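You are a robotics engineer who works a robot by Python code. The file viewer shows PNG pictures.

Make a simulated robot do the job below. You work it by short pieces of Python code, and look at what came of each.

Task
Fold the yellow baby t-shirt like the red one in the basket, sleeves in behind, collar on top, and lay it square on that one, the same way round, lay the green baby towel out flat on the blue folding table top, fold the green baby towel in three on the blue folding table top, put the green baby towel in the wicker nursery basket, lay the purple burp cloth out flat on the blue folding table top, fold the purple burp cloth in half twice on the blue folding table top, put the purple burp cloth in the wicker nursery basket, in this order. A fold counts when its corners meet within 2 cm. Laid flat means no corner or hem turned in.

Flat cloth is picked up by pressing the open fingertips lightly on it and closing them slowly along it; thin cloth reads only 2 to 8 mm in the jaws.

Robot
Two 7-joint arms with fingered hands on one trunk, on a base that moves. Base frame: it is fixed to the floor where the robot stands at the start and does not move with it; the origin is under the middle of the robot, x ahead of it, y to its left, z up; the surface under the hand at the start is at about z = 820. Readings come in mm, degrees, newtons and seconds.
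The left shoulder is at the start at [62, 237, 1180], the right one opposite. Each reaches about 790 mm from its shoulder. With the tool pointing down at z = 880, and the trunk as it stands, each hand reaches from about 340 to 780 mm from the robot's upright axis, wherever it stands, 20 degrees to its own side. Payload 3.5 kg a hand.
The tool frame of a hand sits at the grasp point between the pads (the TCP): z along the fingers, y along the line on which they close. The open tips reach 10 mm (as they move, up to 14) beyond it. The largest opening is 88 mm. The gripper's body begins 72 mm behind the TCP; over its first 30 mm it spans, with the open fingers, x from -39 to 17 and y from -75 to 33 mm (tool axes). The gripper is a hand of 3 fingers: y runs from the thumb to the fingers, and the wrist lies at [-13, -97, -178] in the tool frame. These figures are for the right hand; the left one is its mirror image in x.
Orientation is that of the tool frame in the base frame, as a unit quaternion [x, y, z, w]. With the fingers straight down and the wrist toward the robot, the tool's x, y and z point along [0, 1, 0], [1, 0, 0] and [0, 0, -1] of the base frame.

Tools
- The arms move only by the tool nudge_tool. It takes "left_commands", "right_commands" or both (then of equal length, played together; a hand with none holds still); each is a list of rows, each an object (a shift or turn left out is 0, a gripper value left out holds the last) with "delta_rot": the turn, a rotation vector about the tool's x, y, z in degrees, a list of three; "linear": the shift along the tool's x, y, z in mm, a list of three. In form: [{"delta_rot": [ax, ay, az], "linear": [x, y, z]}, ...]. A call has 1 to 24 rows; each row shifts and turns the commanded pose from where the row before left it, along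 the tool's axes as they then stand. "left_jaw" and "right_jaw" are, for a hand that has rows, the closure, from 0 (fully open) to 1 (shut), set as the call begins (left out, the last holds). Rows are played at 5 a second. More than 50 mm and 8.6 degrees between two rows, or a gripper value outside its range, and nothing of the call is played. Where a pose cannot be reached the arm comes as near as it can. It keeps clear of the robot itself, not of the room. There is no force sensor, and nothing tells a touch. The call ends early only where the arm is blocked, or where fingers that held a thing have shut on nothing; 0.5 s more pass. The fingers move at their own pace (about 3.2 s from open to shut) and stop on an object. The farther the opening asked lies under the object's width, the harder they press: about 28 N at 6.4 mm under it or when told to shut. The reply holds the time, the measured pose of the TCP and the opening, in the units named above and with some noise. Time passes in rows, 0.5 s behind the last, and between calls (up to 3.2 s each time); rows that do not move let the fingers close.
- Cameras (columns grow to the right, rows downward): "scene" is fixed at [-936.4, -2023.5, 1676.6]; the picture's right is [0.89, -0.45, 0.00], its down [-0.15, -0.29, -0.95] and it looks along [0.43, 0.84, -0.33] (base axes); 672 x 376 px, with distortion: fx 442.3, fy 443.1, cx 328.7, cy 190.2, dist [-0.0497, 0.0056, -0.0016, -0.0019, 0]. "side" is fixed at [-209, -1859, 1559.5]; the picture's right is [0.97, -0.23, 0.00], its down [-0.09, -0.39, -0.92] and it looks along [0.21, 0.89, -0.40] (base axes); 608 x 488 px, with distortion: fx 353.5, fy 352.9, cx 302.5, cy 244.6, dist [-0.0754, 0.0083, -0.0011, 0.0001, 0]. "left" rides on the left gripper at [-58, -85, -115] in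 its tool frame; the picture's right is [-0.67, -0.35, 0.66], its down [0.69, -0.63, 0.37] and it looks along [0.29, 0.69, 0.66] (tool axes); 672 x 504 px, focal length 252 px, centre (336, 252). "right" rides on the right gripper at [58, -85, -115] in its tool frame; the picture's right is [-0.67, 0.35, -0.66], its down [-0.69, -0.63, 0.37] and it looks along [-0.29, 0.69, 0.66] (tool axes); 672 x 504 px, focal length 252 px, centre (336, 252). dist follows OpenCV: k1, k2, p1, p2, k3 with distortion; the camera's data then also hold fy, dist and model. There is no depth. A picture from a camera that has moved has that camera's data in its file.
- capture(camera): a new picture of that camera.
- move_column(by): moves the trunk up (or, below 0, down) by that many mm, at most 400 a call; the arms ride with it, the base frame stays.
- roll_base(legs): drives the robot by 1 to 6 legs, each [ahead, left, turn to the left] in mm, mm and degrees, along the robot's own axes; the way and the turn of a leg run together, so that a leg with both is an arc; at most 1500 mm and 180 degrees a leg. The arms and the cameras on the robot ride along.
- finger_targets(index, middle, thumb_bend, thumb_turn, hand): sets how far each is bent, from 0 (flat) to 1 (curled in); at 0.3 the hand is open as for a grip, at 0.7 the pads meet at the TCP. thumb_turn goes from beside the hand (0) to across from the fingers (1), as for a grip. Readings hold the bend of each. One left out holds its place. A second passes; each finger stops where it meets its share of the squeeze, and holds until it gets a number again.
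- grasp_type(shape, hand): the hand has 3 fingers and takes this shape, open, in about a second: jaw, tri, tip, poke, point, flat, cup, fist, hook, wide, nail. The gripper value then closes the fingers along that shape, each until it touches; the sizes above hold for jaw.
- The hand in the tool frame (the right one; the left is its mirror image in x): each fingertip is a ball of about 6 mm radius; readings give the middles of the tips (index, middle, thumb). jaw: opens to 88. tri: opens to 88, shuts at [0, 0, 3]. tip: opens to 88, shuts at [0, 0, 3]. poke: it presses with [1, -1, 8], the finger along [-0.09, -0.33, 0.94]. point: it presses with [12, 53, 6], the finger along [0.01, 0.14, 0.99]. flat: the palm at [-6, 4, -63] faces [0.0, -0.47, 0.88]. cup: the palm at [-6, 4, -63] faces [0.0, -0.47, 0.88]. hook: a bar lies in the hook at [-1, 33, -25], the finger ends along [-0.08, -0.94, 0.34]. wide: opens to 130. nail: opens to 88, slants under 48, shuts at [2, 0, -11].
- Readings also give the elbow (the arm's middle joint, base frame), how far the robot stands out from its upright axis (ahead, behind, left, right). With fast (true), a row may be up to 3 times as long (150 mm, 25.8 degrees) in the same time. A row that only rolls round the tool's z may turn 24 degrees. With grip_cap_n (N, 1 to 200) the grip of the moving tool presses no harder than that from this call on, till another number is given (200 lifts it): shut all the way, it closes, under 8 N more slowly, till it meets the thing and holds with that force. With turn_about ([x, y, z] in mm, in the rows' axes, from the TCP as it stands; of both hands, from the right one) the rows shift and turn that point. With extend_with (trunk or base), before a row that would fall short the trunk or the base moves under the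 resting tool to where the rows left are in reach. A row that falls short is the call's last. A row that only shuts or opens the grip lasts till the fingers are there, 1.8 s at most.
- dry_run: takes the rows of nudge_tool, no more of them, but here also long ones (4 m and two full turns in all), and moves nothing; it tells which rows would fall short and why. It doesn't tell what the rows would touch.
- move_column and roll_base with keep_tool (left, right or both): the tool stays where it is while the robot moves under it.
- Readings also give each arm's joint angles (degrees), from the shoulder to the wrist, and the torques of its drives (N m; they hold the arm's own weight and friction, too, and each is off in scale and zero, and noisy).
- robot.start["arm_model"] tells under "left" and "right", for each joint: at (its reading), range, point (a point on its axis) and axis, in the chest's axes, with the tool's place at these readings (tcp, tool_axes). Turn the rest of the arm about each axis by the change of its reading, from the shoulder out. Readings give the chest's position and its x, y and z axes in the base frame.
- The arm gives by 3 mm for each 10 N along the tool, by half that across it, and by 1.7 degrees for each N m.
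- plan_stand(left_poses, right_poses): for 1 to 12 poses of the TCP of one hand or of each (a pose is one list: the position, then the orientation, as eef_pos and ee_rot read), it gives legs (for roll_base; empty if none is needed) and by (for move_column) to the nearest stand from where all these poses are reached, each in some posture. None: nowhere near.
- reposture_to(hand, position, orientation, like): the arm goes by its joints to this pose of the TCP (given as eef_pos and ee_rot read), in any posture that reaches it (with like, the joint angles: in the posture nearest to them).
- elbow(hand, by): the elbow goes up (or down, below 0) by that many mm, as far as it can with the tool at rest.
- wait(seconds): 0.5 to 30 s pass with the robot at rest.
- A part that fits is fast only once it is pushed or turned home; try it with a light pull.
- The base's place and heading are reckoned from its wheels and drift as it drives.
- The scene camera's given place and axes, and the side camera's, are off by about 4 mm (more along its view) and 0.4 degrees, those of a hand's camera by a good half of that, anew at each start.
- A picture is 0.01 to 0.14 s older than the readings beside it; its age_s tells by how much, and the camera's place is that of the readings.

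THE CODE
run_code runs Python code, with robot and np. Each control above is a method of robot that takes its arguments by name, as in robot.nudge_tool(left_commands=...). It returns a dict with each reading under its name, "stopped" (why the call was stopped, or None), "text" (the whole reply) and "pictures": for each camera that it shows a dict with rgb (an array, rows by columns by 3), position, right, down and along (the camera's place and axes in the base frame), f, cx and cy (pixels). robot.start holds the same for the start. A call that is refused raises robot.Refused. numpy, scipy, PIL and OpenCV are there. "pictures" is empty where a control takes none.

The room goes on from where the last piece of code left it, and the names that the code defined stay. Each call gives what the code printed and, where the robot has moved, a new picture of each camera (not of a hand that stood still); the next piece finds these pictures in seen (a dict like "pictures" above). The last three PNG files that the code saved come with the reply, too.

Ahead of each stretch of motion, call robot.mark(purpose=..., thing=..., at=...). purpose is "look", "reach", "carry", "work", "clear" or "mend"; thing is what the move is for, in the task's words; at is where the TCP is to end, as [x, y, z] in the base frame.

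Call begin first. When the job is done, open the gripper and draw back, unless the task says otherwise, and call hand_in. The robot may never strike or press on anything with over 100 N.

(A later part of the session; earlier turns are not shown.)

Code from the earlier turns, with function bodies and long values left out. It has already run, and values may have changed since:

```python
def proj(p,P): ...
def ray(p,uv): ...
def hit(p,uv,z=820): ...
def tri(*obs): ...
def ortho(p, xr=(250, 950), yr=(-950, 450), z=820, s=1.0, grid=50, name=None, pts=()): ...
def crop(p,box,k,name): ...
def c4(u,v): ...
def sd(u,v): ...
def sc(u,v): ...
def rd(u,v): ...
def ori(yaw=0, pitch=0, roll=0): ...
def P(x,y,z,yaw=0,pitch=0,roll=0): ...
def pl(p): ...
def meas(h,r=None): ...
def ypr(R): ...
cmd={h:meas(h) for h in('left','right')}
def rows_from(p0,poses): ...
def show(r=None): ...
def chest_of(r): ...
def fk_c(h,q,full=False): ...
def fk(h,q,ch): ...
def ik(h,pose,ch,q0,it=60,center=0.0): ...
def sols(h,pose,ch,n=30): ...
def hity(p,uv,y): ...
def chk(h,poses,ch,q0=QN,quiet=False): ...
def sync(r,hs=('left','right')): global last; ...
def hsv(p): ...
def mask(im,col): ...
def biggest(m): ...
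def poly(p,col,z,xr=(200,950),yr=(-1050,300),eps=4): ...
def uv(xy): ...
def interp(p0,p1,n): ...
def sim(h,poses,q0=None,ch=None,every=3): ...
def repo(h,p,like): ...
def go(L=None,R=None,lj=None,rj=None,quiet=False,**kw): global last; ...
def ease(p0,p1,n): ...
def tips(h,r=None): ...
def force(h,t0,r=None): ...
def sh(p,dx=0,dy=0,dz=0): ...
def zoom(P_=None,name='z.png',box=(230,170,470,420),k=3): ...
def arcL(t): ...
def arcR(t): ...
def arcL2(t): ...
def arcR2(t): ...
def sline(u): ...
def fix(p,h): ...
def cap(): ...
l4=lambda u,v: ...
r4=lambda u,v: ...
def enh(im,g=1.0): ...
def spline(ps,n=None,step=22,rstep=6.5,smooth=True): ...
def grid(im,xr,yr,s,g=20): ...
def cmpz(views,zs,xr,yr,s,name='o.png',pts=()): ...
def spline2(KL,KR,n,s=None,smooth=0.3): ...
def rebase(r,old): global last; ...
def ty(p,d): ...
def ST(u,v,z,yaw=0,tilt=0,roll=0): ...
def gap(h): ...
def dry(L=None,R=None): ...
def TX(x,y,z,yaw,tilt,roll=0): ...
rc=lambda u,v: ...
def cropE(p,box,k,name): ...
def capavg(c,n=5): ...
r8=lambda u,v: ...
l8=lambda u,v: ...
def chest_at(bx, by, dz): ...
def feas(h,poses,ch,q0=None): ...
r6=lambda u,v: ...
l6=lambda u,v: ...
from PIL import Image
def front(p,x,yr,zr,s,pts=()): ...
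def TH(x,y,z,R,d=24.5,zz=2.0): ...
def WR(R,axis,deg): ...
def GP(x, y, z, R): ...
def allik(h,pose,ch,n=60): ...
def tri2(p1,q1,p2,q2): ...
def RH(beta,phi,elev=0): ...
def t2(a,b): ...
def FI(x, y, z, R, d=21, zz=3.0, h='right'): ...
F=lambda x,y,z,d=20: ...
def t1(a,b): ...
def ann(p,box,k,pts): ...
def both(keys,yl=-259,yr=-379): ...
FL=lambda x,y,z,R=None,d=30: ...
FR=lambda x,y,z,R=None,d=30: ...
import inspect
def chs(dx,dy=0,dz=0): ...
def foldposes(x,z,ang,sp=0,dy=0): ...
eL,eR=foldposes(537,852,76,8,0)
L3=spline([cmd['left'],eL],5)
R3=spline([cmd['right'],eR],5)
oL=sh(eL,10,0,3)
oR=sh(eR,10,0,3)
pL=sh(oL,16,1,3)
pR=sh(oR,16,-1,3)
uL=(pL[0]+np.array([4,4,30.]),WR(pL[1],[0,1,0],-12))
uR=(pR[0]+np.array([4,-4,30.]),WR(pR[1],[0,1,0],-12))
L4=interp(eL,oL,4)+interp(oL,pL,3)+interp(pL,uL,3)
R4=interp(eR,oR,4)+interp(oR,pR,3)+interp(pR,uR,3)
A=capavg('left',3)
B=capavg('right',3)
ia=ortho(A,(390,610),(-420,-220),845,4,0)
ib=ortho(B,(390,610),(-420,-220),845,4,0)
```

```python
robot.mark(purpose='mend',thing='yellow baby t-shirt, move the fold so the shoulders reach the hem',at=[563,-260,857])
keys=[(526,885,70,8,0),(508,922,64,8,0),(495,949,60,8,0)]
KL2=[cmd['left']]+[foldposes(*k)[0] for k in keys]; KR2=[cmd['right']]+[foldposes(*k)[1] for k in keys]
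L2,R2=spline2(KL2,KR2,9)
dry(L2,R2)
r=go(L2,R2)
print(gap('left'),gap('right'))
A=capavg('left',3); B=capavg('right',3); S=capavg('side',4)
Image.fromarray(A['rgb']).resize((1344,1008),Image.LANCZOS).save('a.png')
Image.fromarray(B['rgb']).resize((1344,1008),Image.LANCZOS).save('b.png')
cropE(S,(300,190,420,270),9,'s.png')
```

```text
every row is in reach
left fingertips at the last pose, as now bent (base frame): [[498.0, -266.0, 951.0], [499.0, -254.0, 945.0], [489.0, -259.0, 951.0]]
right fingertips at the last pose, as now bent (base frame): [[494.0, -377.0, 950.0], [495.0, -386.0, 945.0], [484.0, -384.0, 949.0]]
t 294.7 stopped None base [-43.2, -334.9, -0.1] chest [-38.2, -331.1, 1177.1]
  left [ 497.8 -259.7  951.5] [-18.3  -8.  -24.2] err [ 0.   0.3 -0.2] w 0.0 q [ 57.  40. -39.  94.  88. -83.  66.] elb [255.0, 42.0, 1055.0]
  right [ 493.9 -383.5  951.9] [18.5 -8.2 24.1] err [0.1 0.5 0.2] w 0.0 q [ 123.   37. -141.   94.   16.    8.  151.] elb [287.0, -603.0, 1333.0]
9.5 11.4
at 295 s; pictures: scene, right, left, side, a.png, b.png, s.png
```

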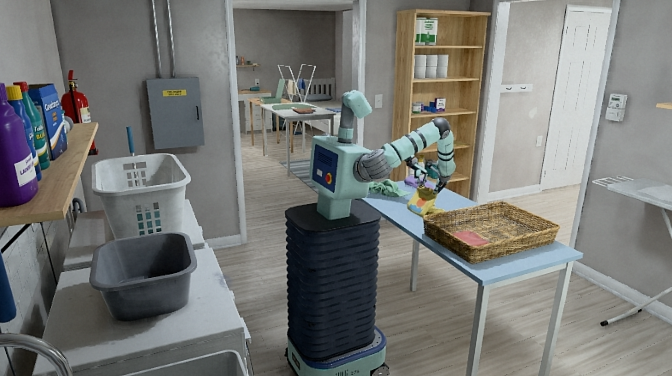

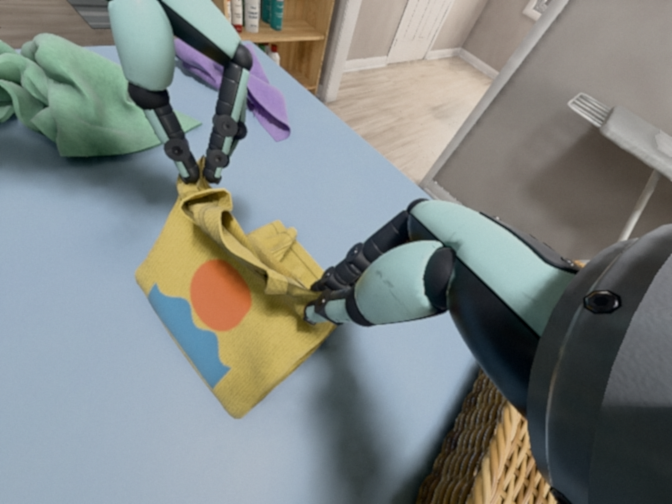

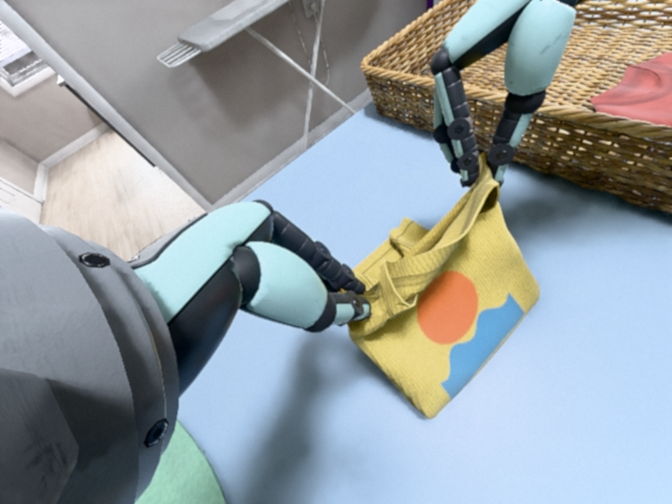

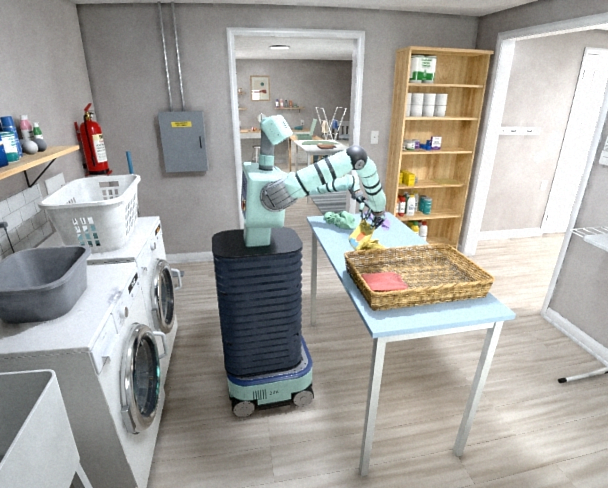

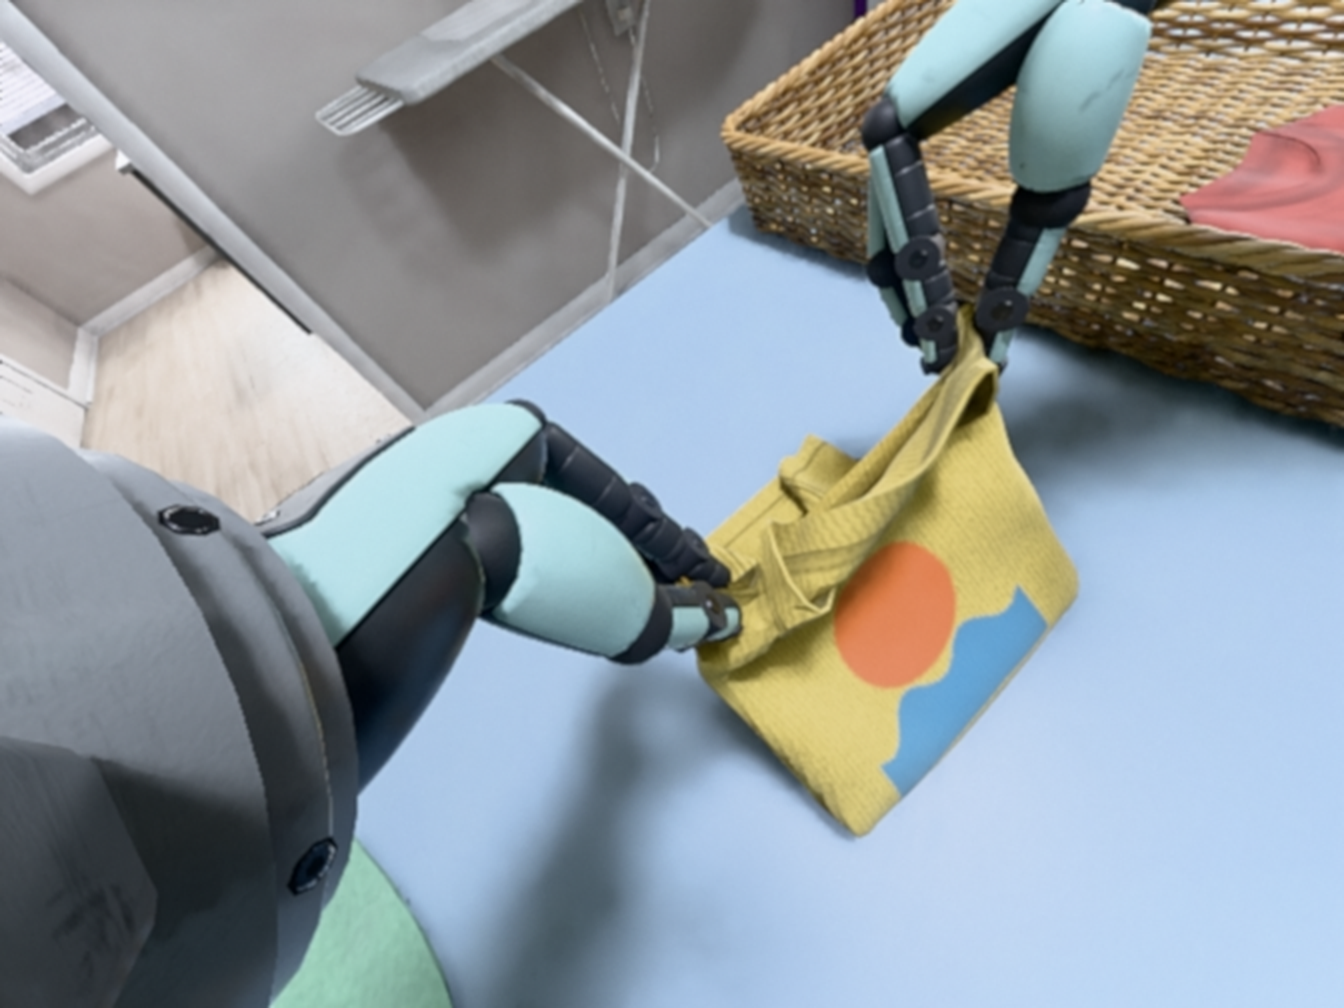

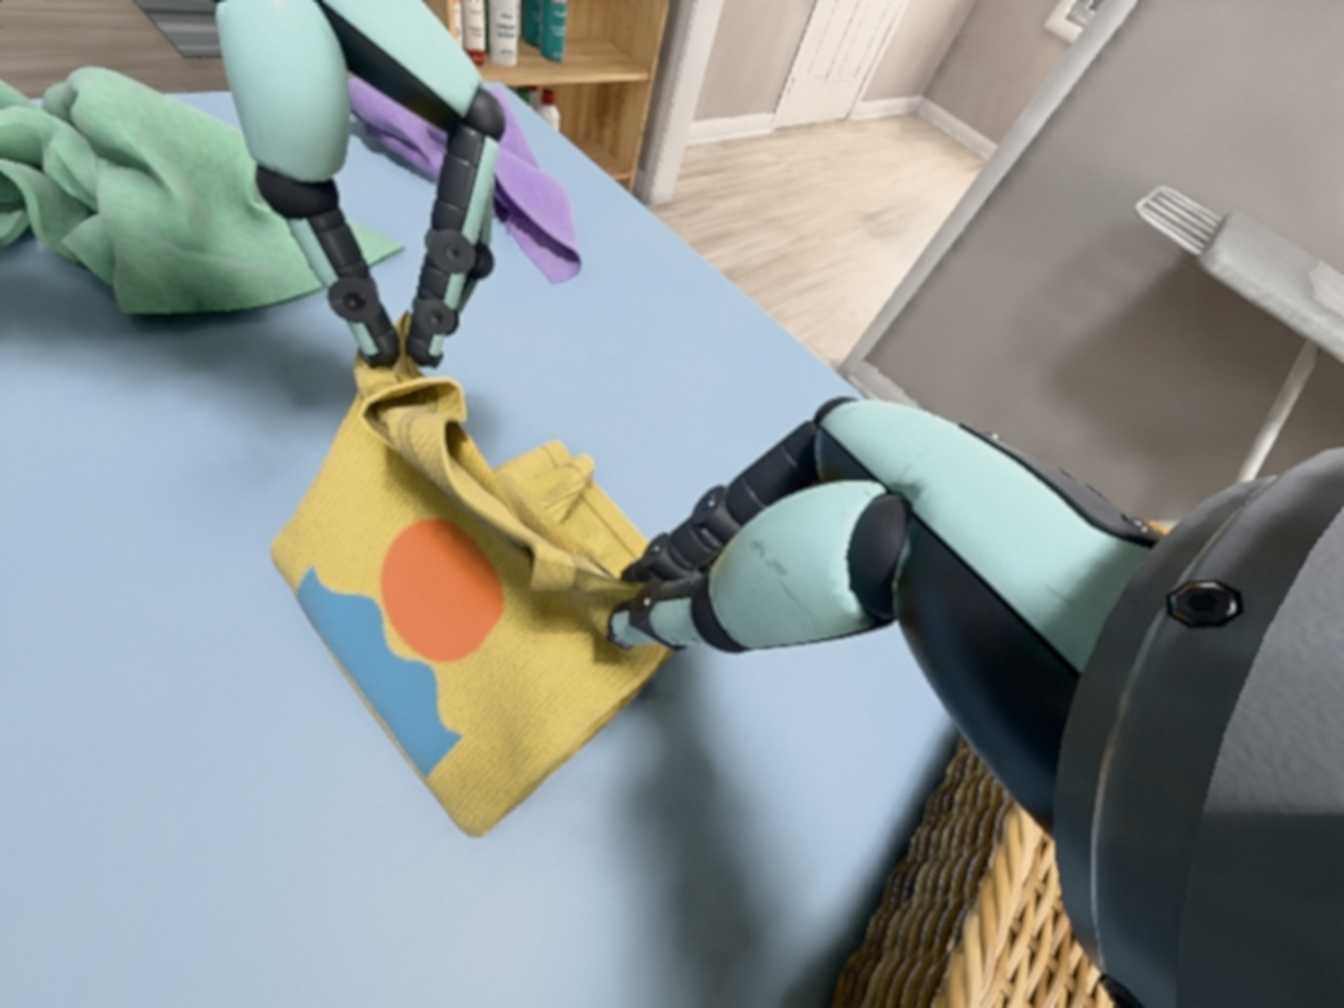

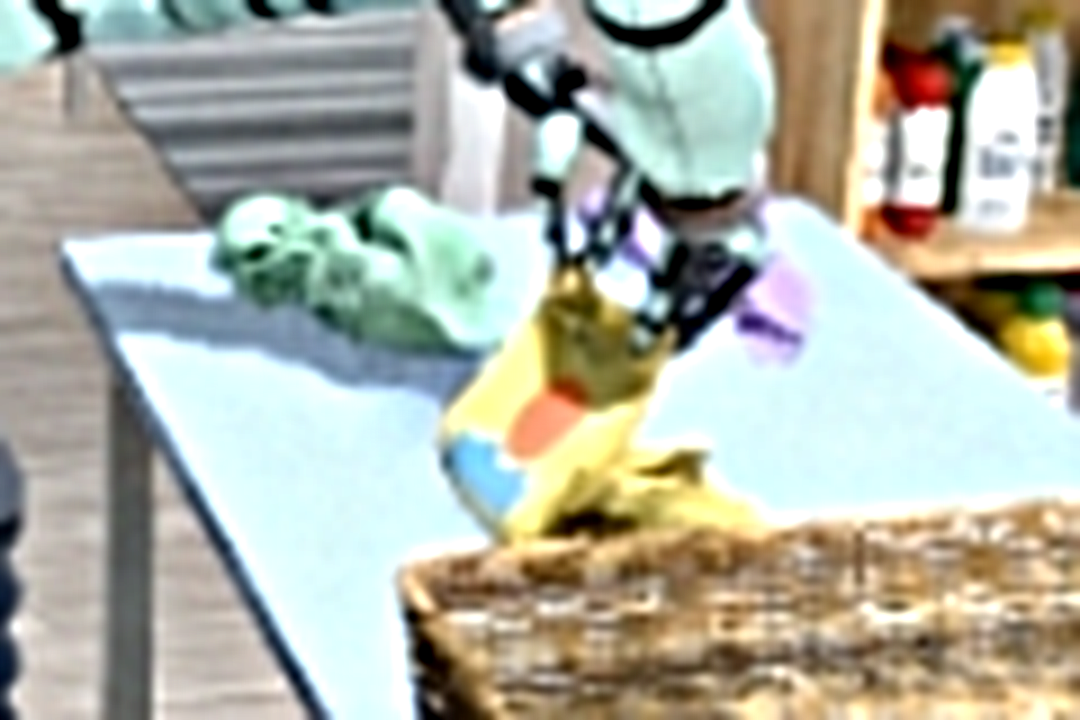

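```python
print('foldL',t2((862,835),(272,552)),'foldR',t2((1078,590),(477,836)))
print('waveL',t2((882,765),(313,567)),'waveR',t2((1018,586),(461,736)))
print('wave bottom L',t2((901,795),(298,595)),'R',t2((1047,624),(428,777)))
for z in (826,832):
  print(z,hit(A,np.array([812,436])/2,z).round(0),hit(B,np.array([557,442])/2,z).round(0))
ia=ortho(A,(390,610),(-420,-220),828,4,0); ib=ortho(B,(390,610),(-420,-220),828,4,0)
Image.fromarray(np.hstack([grid(ia,(390,610),(-420,-220),4),grid(ib,(390,610),(-420,-220),4)])).save('o.png')
```

```text
foldL (array([ 427. , -245.8,  854.2]), array([0.9, 0.9])) foldR (array([ 420.7, -393.6,  831.4]), array([0.6, 0.6]))
waveL (array([ 435.5, -268.8,  865.9]), array([1.3, 1.3])) waveR (array([ 438.2, -363. ,  862.6]), array([1.3, 1.3]))
wave bottom L (array([ 424.9, -267.3,  848.8]), array([1.1, 1.1])) R (array([ 421.5, -363.9,  845.2]), array([1.6, 1.6]))
826 [ 579. -399.  826.] [ 582. -254.  826.]
832 [ 576. -395.  832.] [ 579. -258.  832.]
at 295 s; pictures: o.png
```

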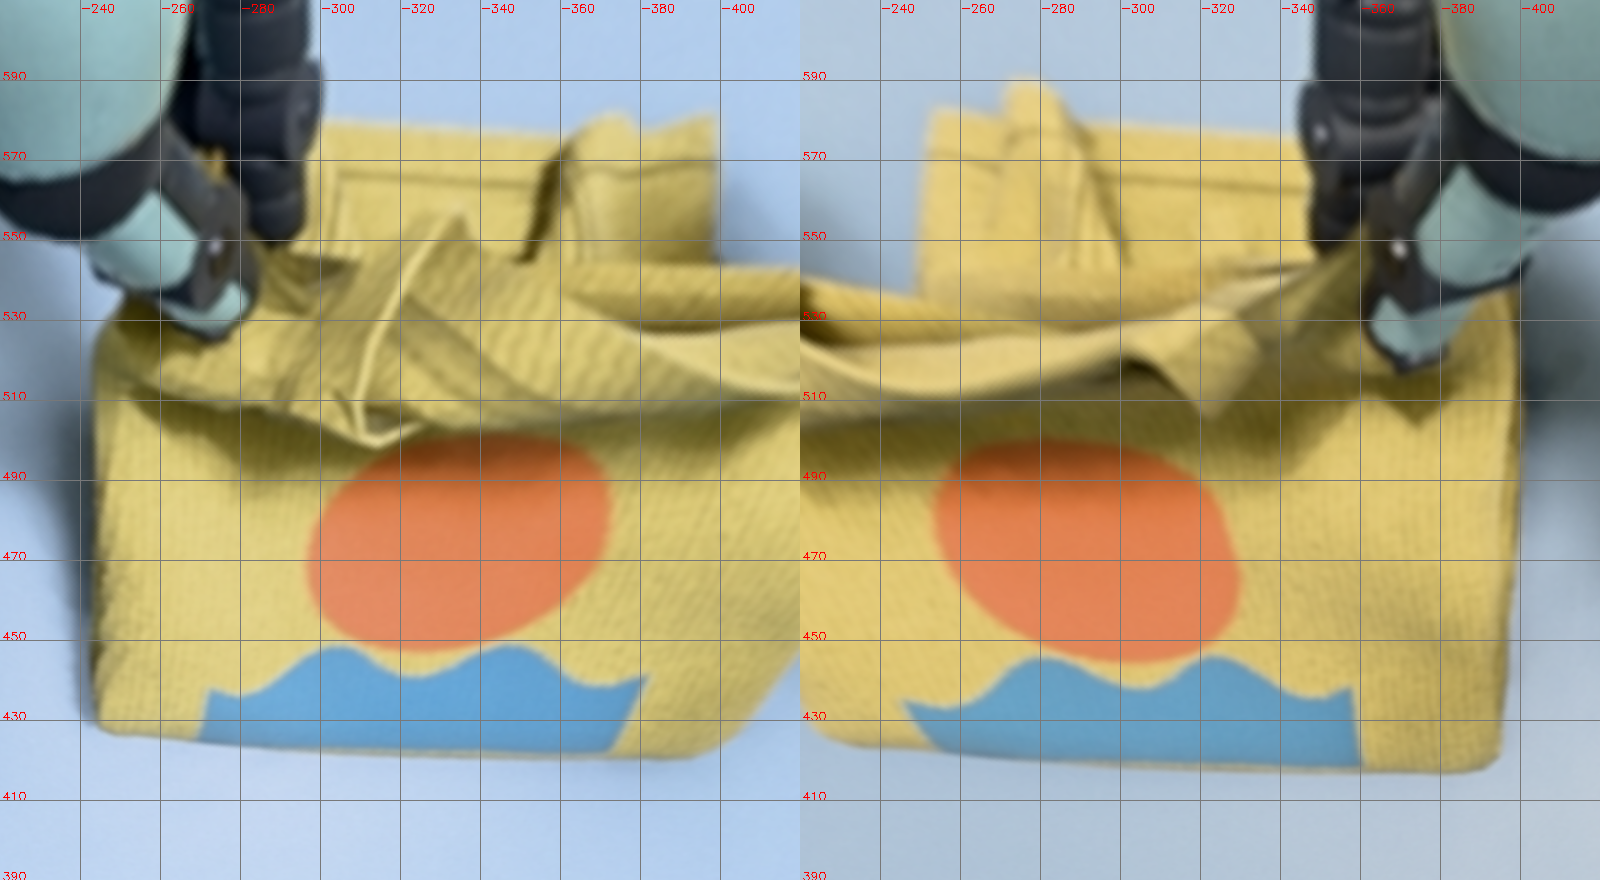

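```python
eL,eR=foldposes(476,981,56,8,0)
L2=spline([cmd['left'],eL],5); R2=spline([cmd['right'],eR],5)
r=go(L2,R2)
print(gap('left'),gap('right'))
A=capavg('left',3); B=capavg('right',3); S=capavg('side',4)
Image.fromarray(A['rgb']).resize((1344,1008),Image.LANCZOS).save('a.png')
Image.fromarray(B['rgb']).resize((1344,1008),Image.LANCZOS).save('b.png')
ia=ortho(A,(390,610),(-420,-220),828,4,0); ib=ortho(B,(390,610),(-420,-220),828,4,0)
Image.fromarray(np.hstack([grid(ia,(390,610),(-420,-220),4),grid(ib,(390,610),(-420,-220),4)])).save('o.png')
```

```text
t 296.8 stopped None base [-43.2, -334.9, -0.1] chest [-38.4, -331.0, 1177.1]
  left [ 478.1 -259.8  984.4] [-18.5  -4.2 -22.8] err [-0.5  0.2  0.6] w 0.0 q [ 58.  44. -38. 103.  87. -84.  72.] elb [250.0, 59.0, 1066.0]
  right [ 473.9 -383.9  984.3] [18.3 -4.4 23.1] err [-0.7  0.1  0.5] w 0.0 q [ 129.   42. -140.  103.   18.    0.  151.] elb [268.0, -618.0, 1362.0]
9.5 11.4
at 297 s; pictures: scene, right, left, side, a.png, b.png, o.png
```

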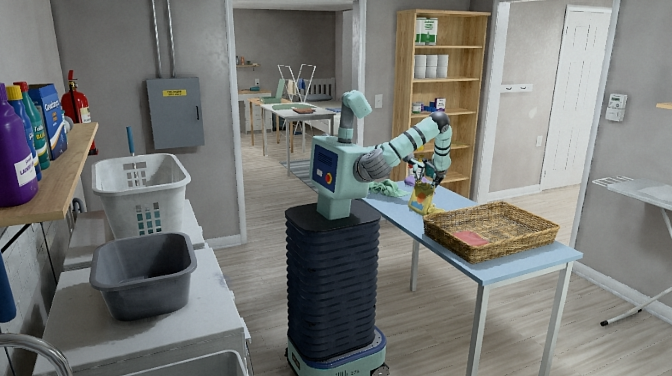

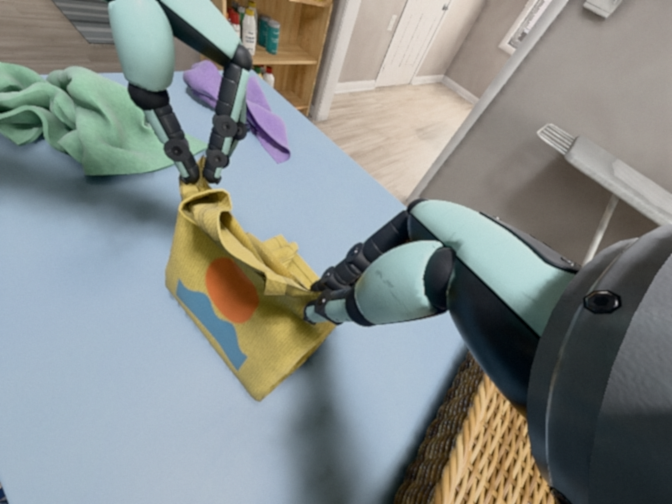

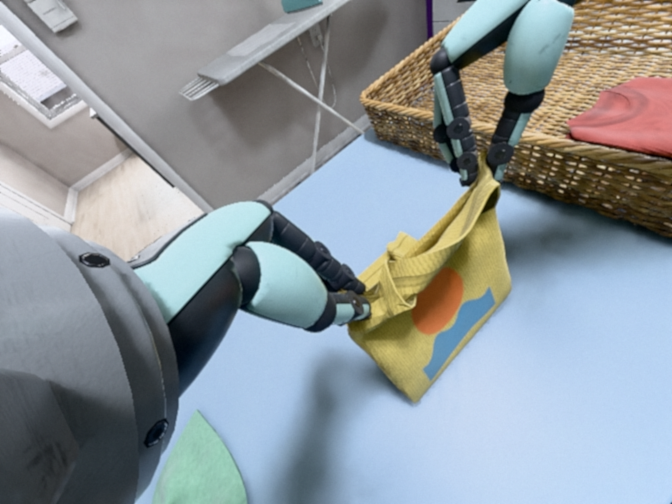

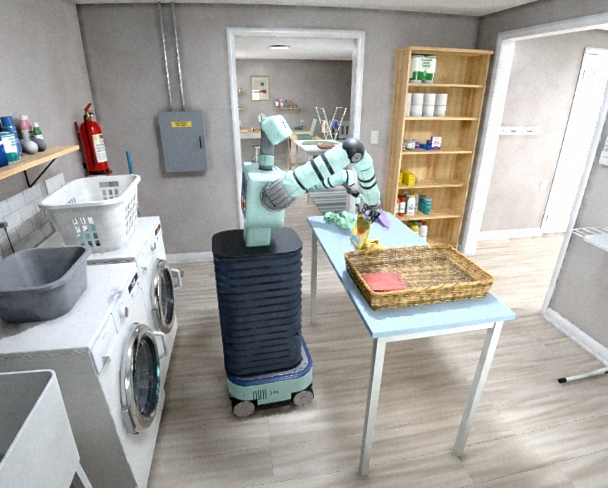

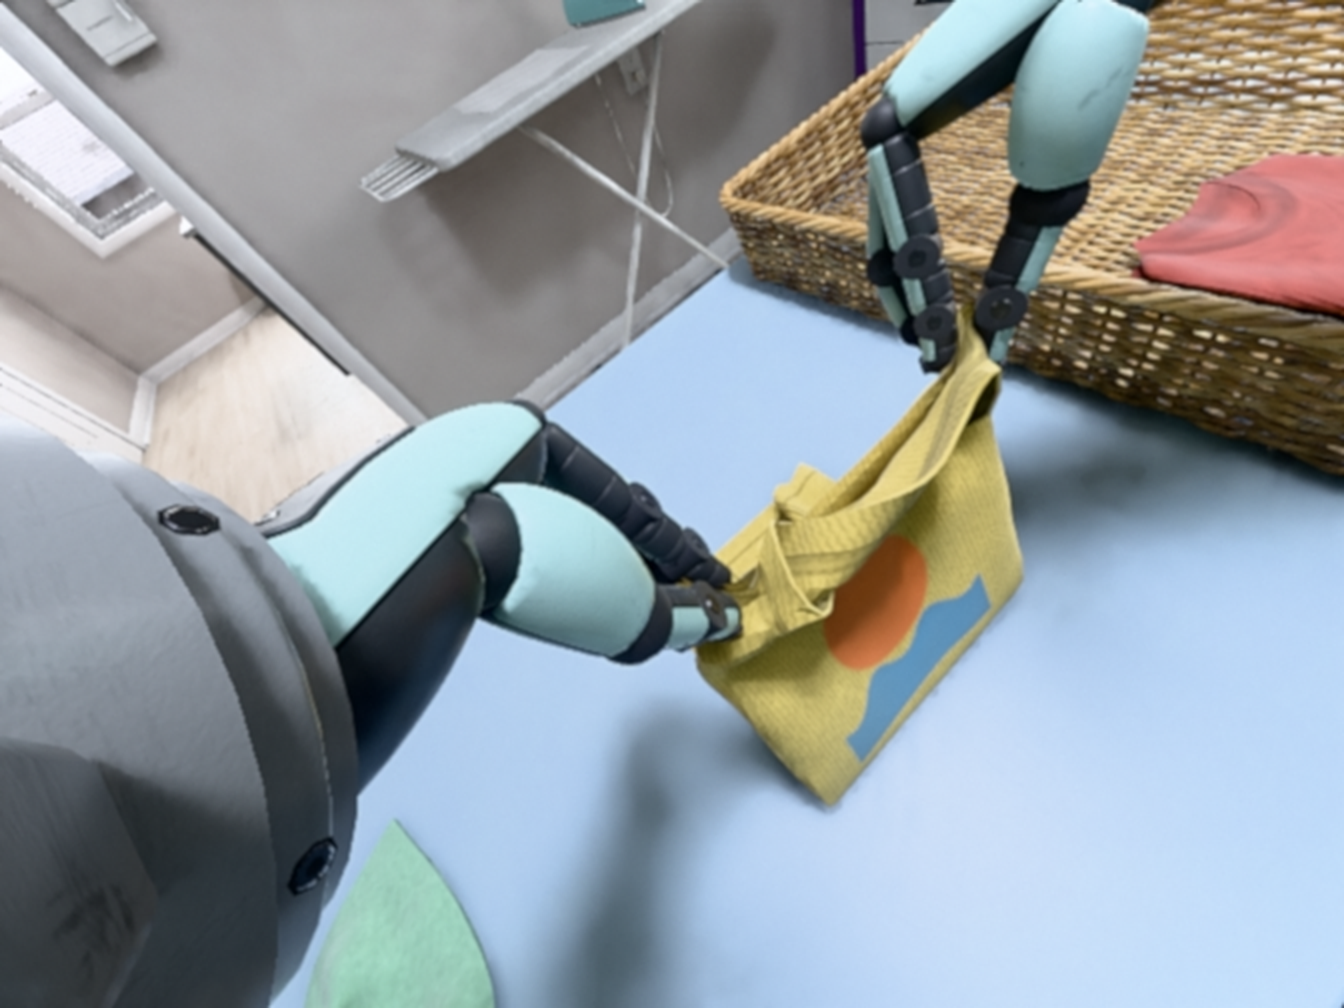

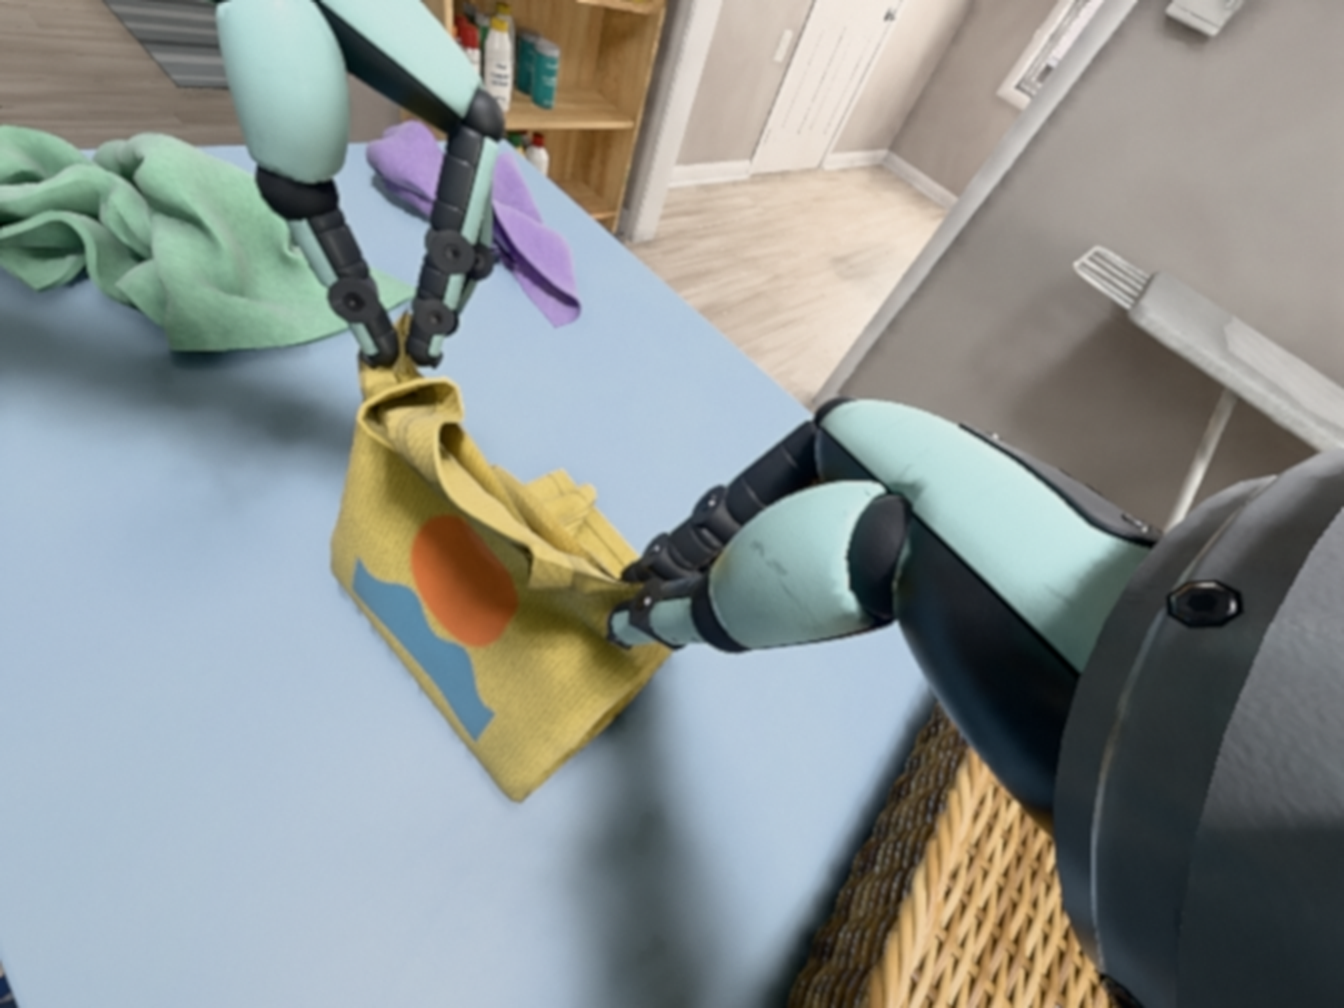

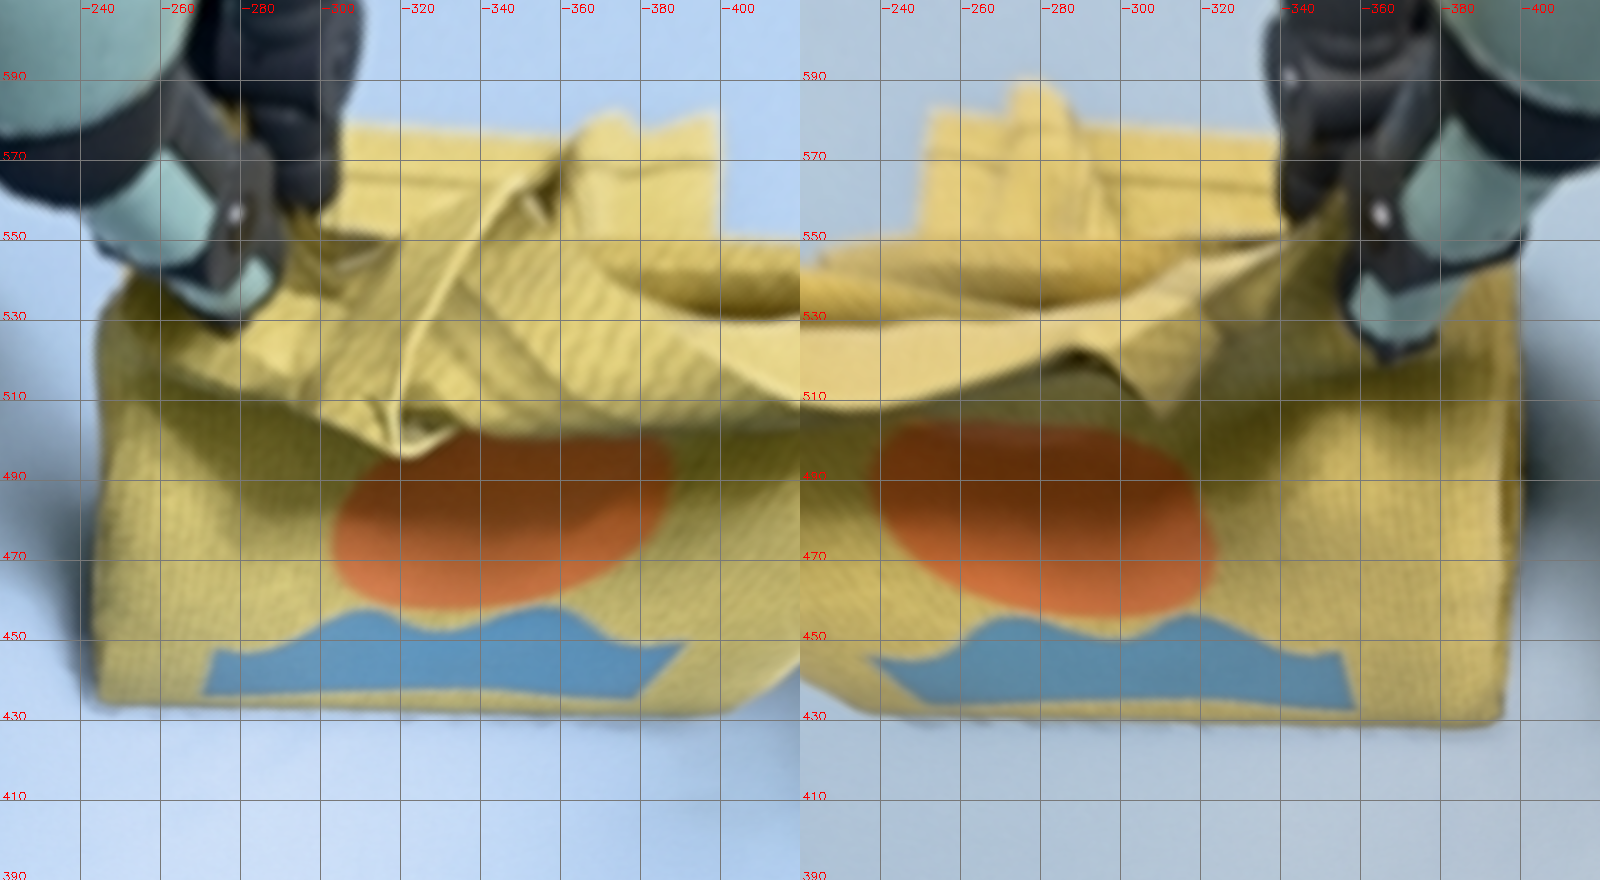

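```python
keys=[(520,945,63,8,0),(547,901,69,8,0),(558,872,72,8,0)]
KL2=[cmd['left']]+[foldposes(*k)[0] for k in keys]; KR2=[cmd['right']]+[foldposes(*k)[1] for k in keys]
L2,R2=spline2(KL2,KR2,13)
sim('left',L2,every=13); sim('right',R2,every=13); dry(L2,R2)
r=go(L2,R2)
print(gap('left'),gap('right'))
A=capavg('left',3); B=capavg('right',3); S=capavg('side',4)
Image.fromarray(A['rgb']).resize((1344,1008),Image.LANCZOS).save('a.png')
Image.fromarray(B['rgb']).resize((1344,1008),Image.LANCZOS).save('b.png')
ia=ortho(A,(410,630),(-420,-220),845,4,0); ib=ortho(B,(410,630),(-420,-220),845,4,0)
Image.fromarray(np.hstack([grid(ia,(410,630),(-420,-220),4),grid(ib,(410,630),(-420,-220),4)])).save('o.png')
```

```text
left [ 561.3 -260.   874.5] [-19.5 -19.4 -28.3] q [ 66.  24. -40.  50.  96. -81.  42.] e 0 a 0 elb [ 290.  -44. 1059.]
   right [ 557.3 -384.   874.5] [ 19.5 -19.4  28.3] q [ 104.   21. -145.   51.    5.   42.  152.] e 0 a 0 elb [ 322. -552. 1211.]
every row is in reach
left fingertips at the last pose, as now bent (base frame): [[561.0, -267.0, 874.0], [561.0, -254.0, 867.0], [552.0, -260.0, 876.0]]
right fingertips at the last pose, as now bent (base frame): [[557.0, -377.0, 872.0], [557.0, -386.0, 867.0], [547.0, -384.0, 874.0]]
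t 303.2 stopped None base [-43.2, -334.9, -0.1] chest [-37.2, -331.3, 1177.7]
  left [ 561.4 -260.9  874.2] [-19.5 -19.5 -28.5] err [ 0.1 -0.9 -0.3] w 0.0 q [ 65.  25. -40.  52.  97. -81.  42.] elb [287.0, -41.0, 1060.0]
  right [ 557.7 -383.1  874.2] [ 19.4 -19.5  28.4] err [ 0.4  0.9 -0.3] w 0.0 q [ 104.   22. -144.   53.    4.   41.  153.] elb [321.0, -557.0, 1217.0]
9.5 11.4
at 303 s; pictures: scene, right, left, side, a.png, b.png, o.png
```

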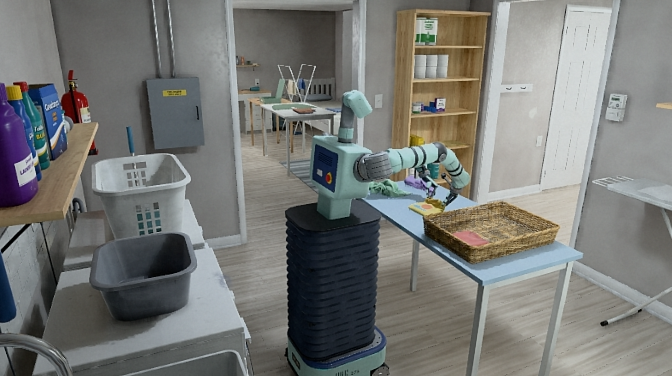

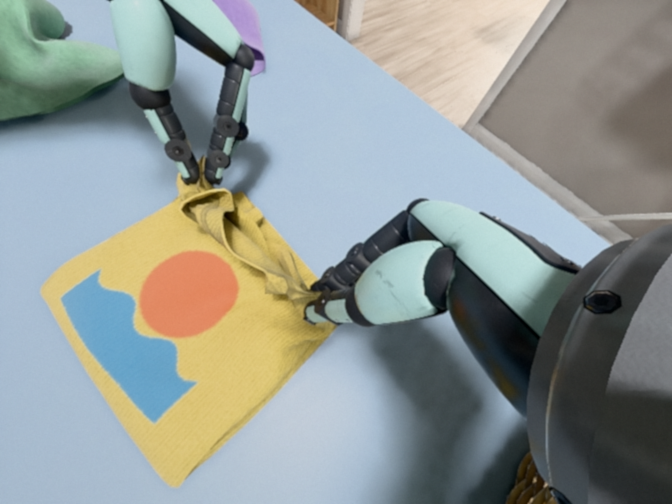

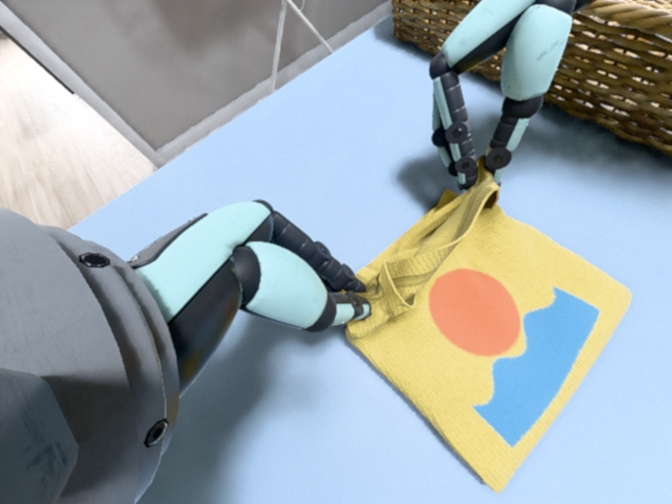

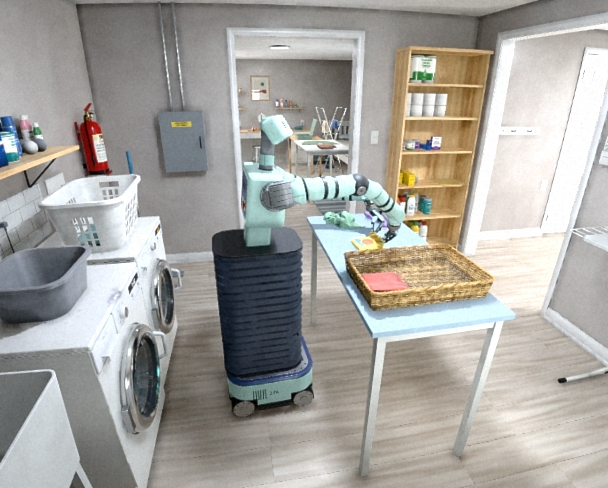

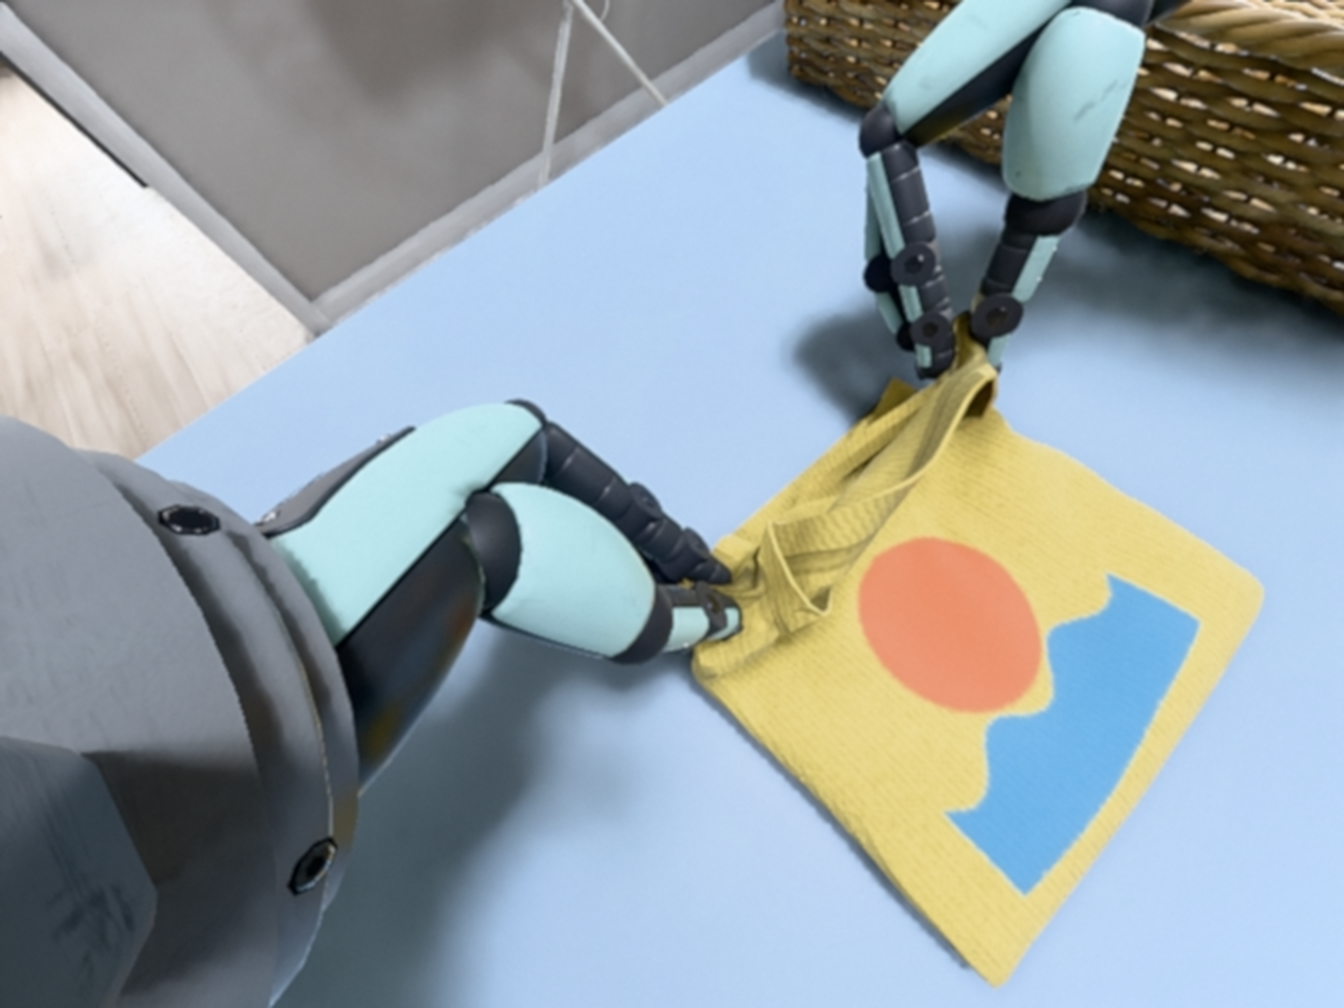

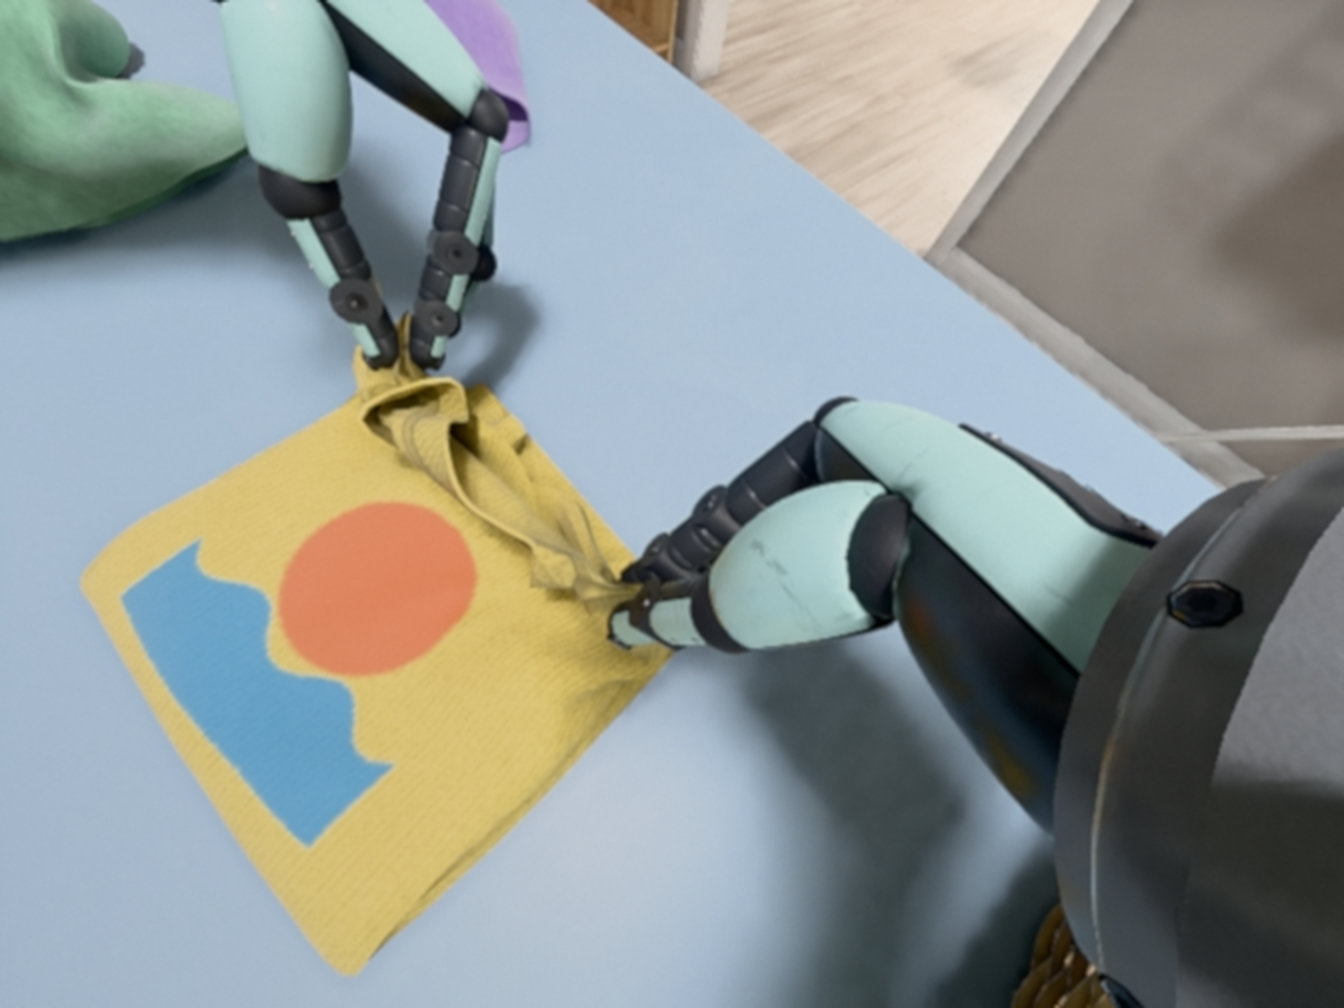

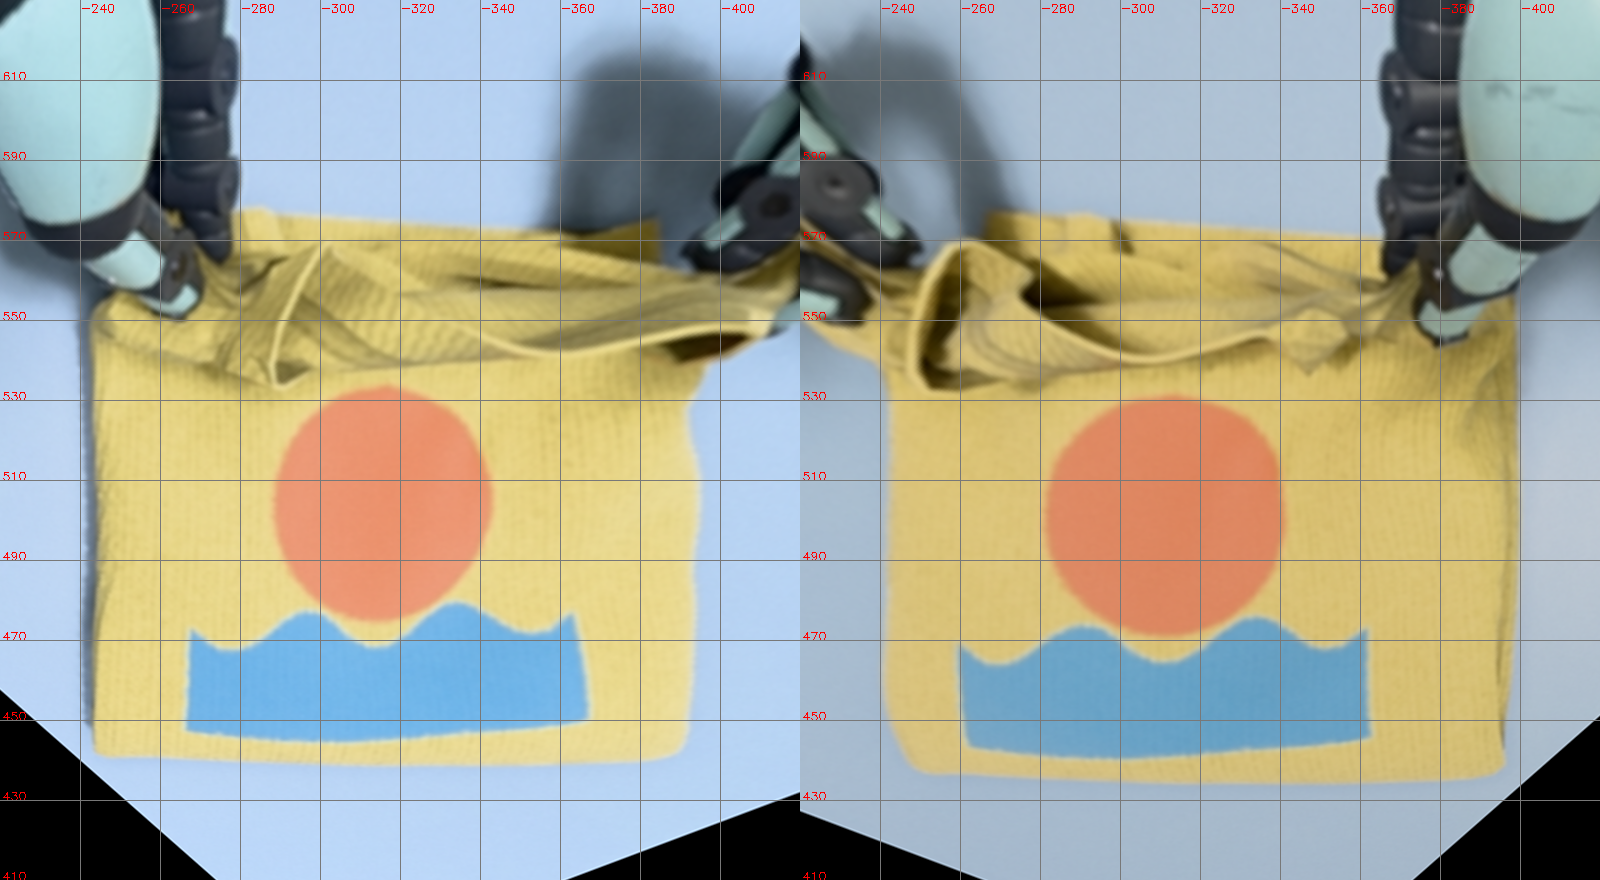

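```python
eL,eR=foldposes(569,852,74,8,0)
L3=spline([cmd['left'],eL],4); R3=spline([cmd['right'],eR],4)
def mv(p,d,a): return (p[0]+np.array(d,float),WR(p[1],[0,1,0],a))
oL=mv(eL,[10,0,2],-4); oR=mv(eR,[10,0,2],-4)
pL=mv(oL,[16,1,2],-8); pR=mv(oR,[16,-1,2],-8)
uL=mv(pL,[4,4,30],-12); uR=mv(pR,[4,-4,30],-12)
L4=interp(eL,oL,4)+interp(oL,pL,3)+interp(pL,uL,3); R4=interp(eR,oR,4)+interp(oR,pR,3)+interp(pR,uR,3)
sim('left',L3+L4,every=4); sim('right',R3+R4,every=4); dry(L3+L4,R3+R4)
```

```text
left [ 572.4 -260.   854.4] [-19.7 -21.3 -29. ] q [ 69.  19. -39.  36.  98. -80.  33.] e 0 a 0 elb [ 299.  -74. 1069.]
   left [ 582.4 -260.   856.4] [-19.2 -17.5 -27.6] q [ 69.  20. -39.  38.  95. -76.  31.] e 0 a 0 elb [ 298.  -70. 1067.]
   left [ 599.7 -257.6  868.4] [-18.4  -6.2 -23.6] q [ 64.  25. -41.  51.  87. -65.  31.] e 0 a 0 elb [ 287.  -40. 1053.]
   left [ 602.4 -255.   888.4] [-18.3   1.4 -21.1] q [ 61.  29. -41.  62.  79. -60.  35.] e 0 a 0 elb [ 277.  -15. 1046.]
   right [ 568.4 -384.   854.4] [ 19.7 -21.3  29. ] q [  97.   17. -145.   37.    1.   51.  152.] e 0 a 0 elb [ 322. -543. 1168.]
   right [ 578.4 -384.   856.4] [ 19.2 -17.5  27.6] q [  98.   18. -144.   39.    2.   46.  152.] e 0 a 0 elb [ 323. -546. 1173.]
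   right [ 595.7 -386.4  868.4] [18.4 -6.2 23.6] q [ 101.   24. -138.   52.    6.   26.  148.] e 0 a 0 elb [ 324. -567. 1200.]
   right [ 598.4 -389.   888.4] [18.3  1.4 21.1] q [ 103.   30. -132.   63.    8.   12.  145.] e 0 a 0 elb [ 321. -592. 1222.]
every row is in reach
left fingertips at the last pose, as now bent (base frame): [[603.0, -262.0, 888.0], [605.0, -249.0, 882.0], [593.0, -255.0, 886.0]]
right fingertips at the last pose, as now bent (base frame): [[599.0, -382.0, 887.0], [601.0, -390.0, 882.0], [589.0, -389.0, 884.0]]
at 307 s; pictures: scene, side
```

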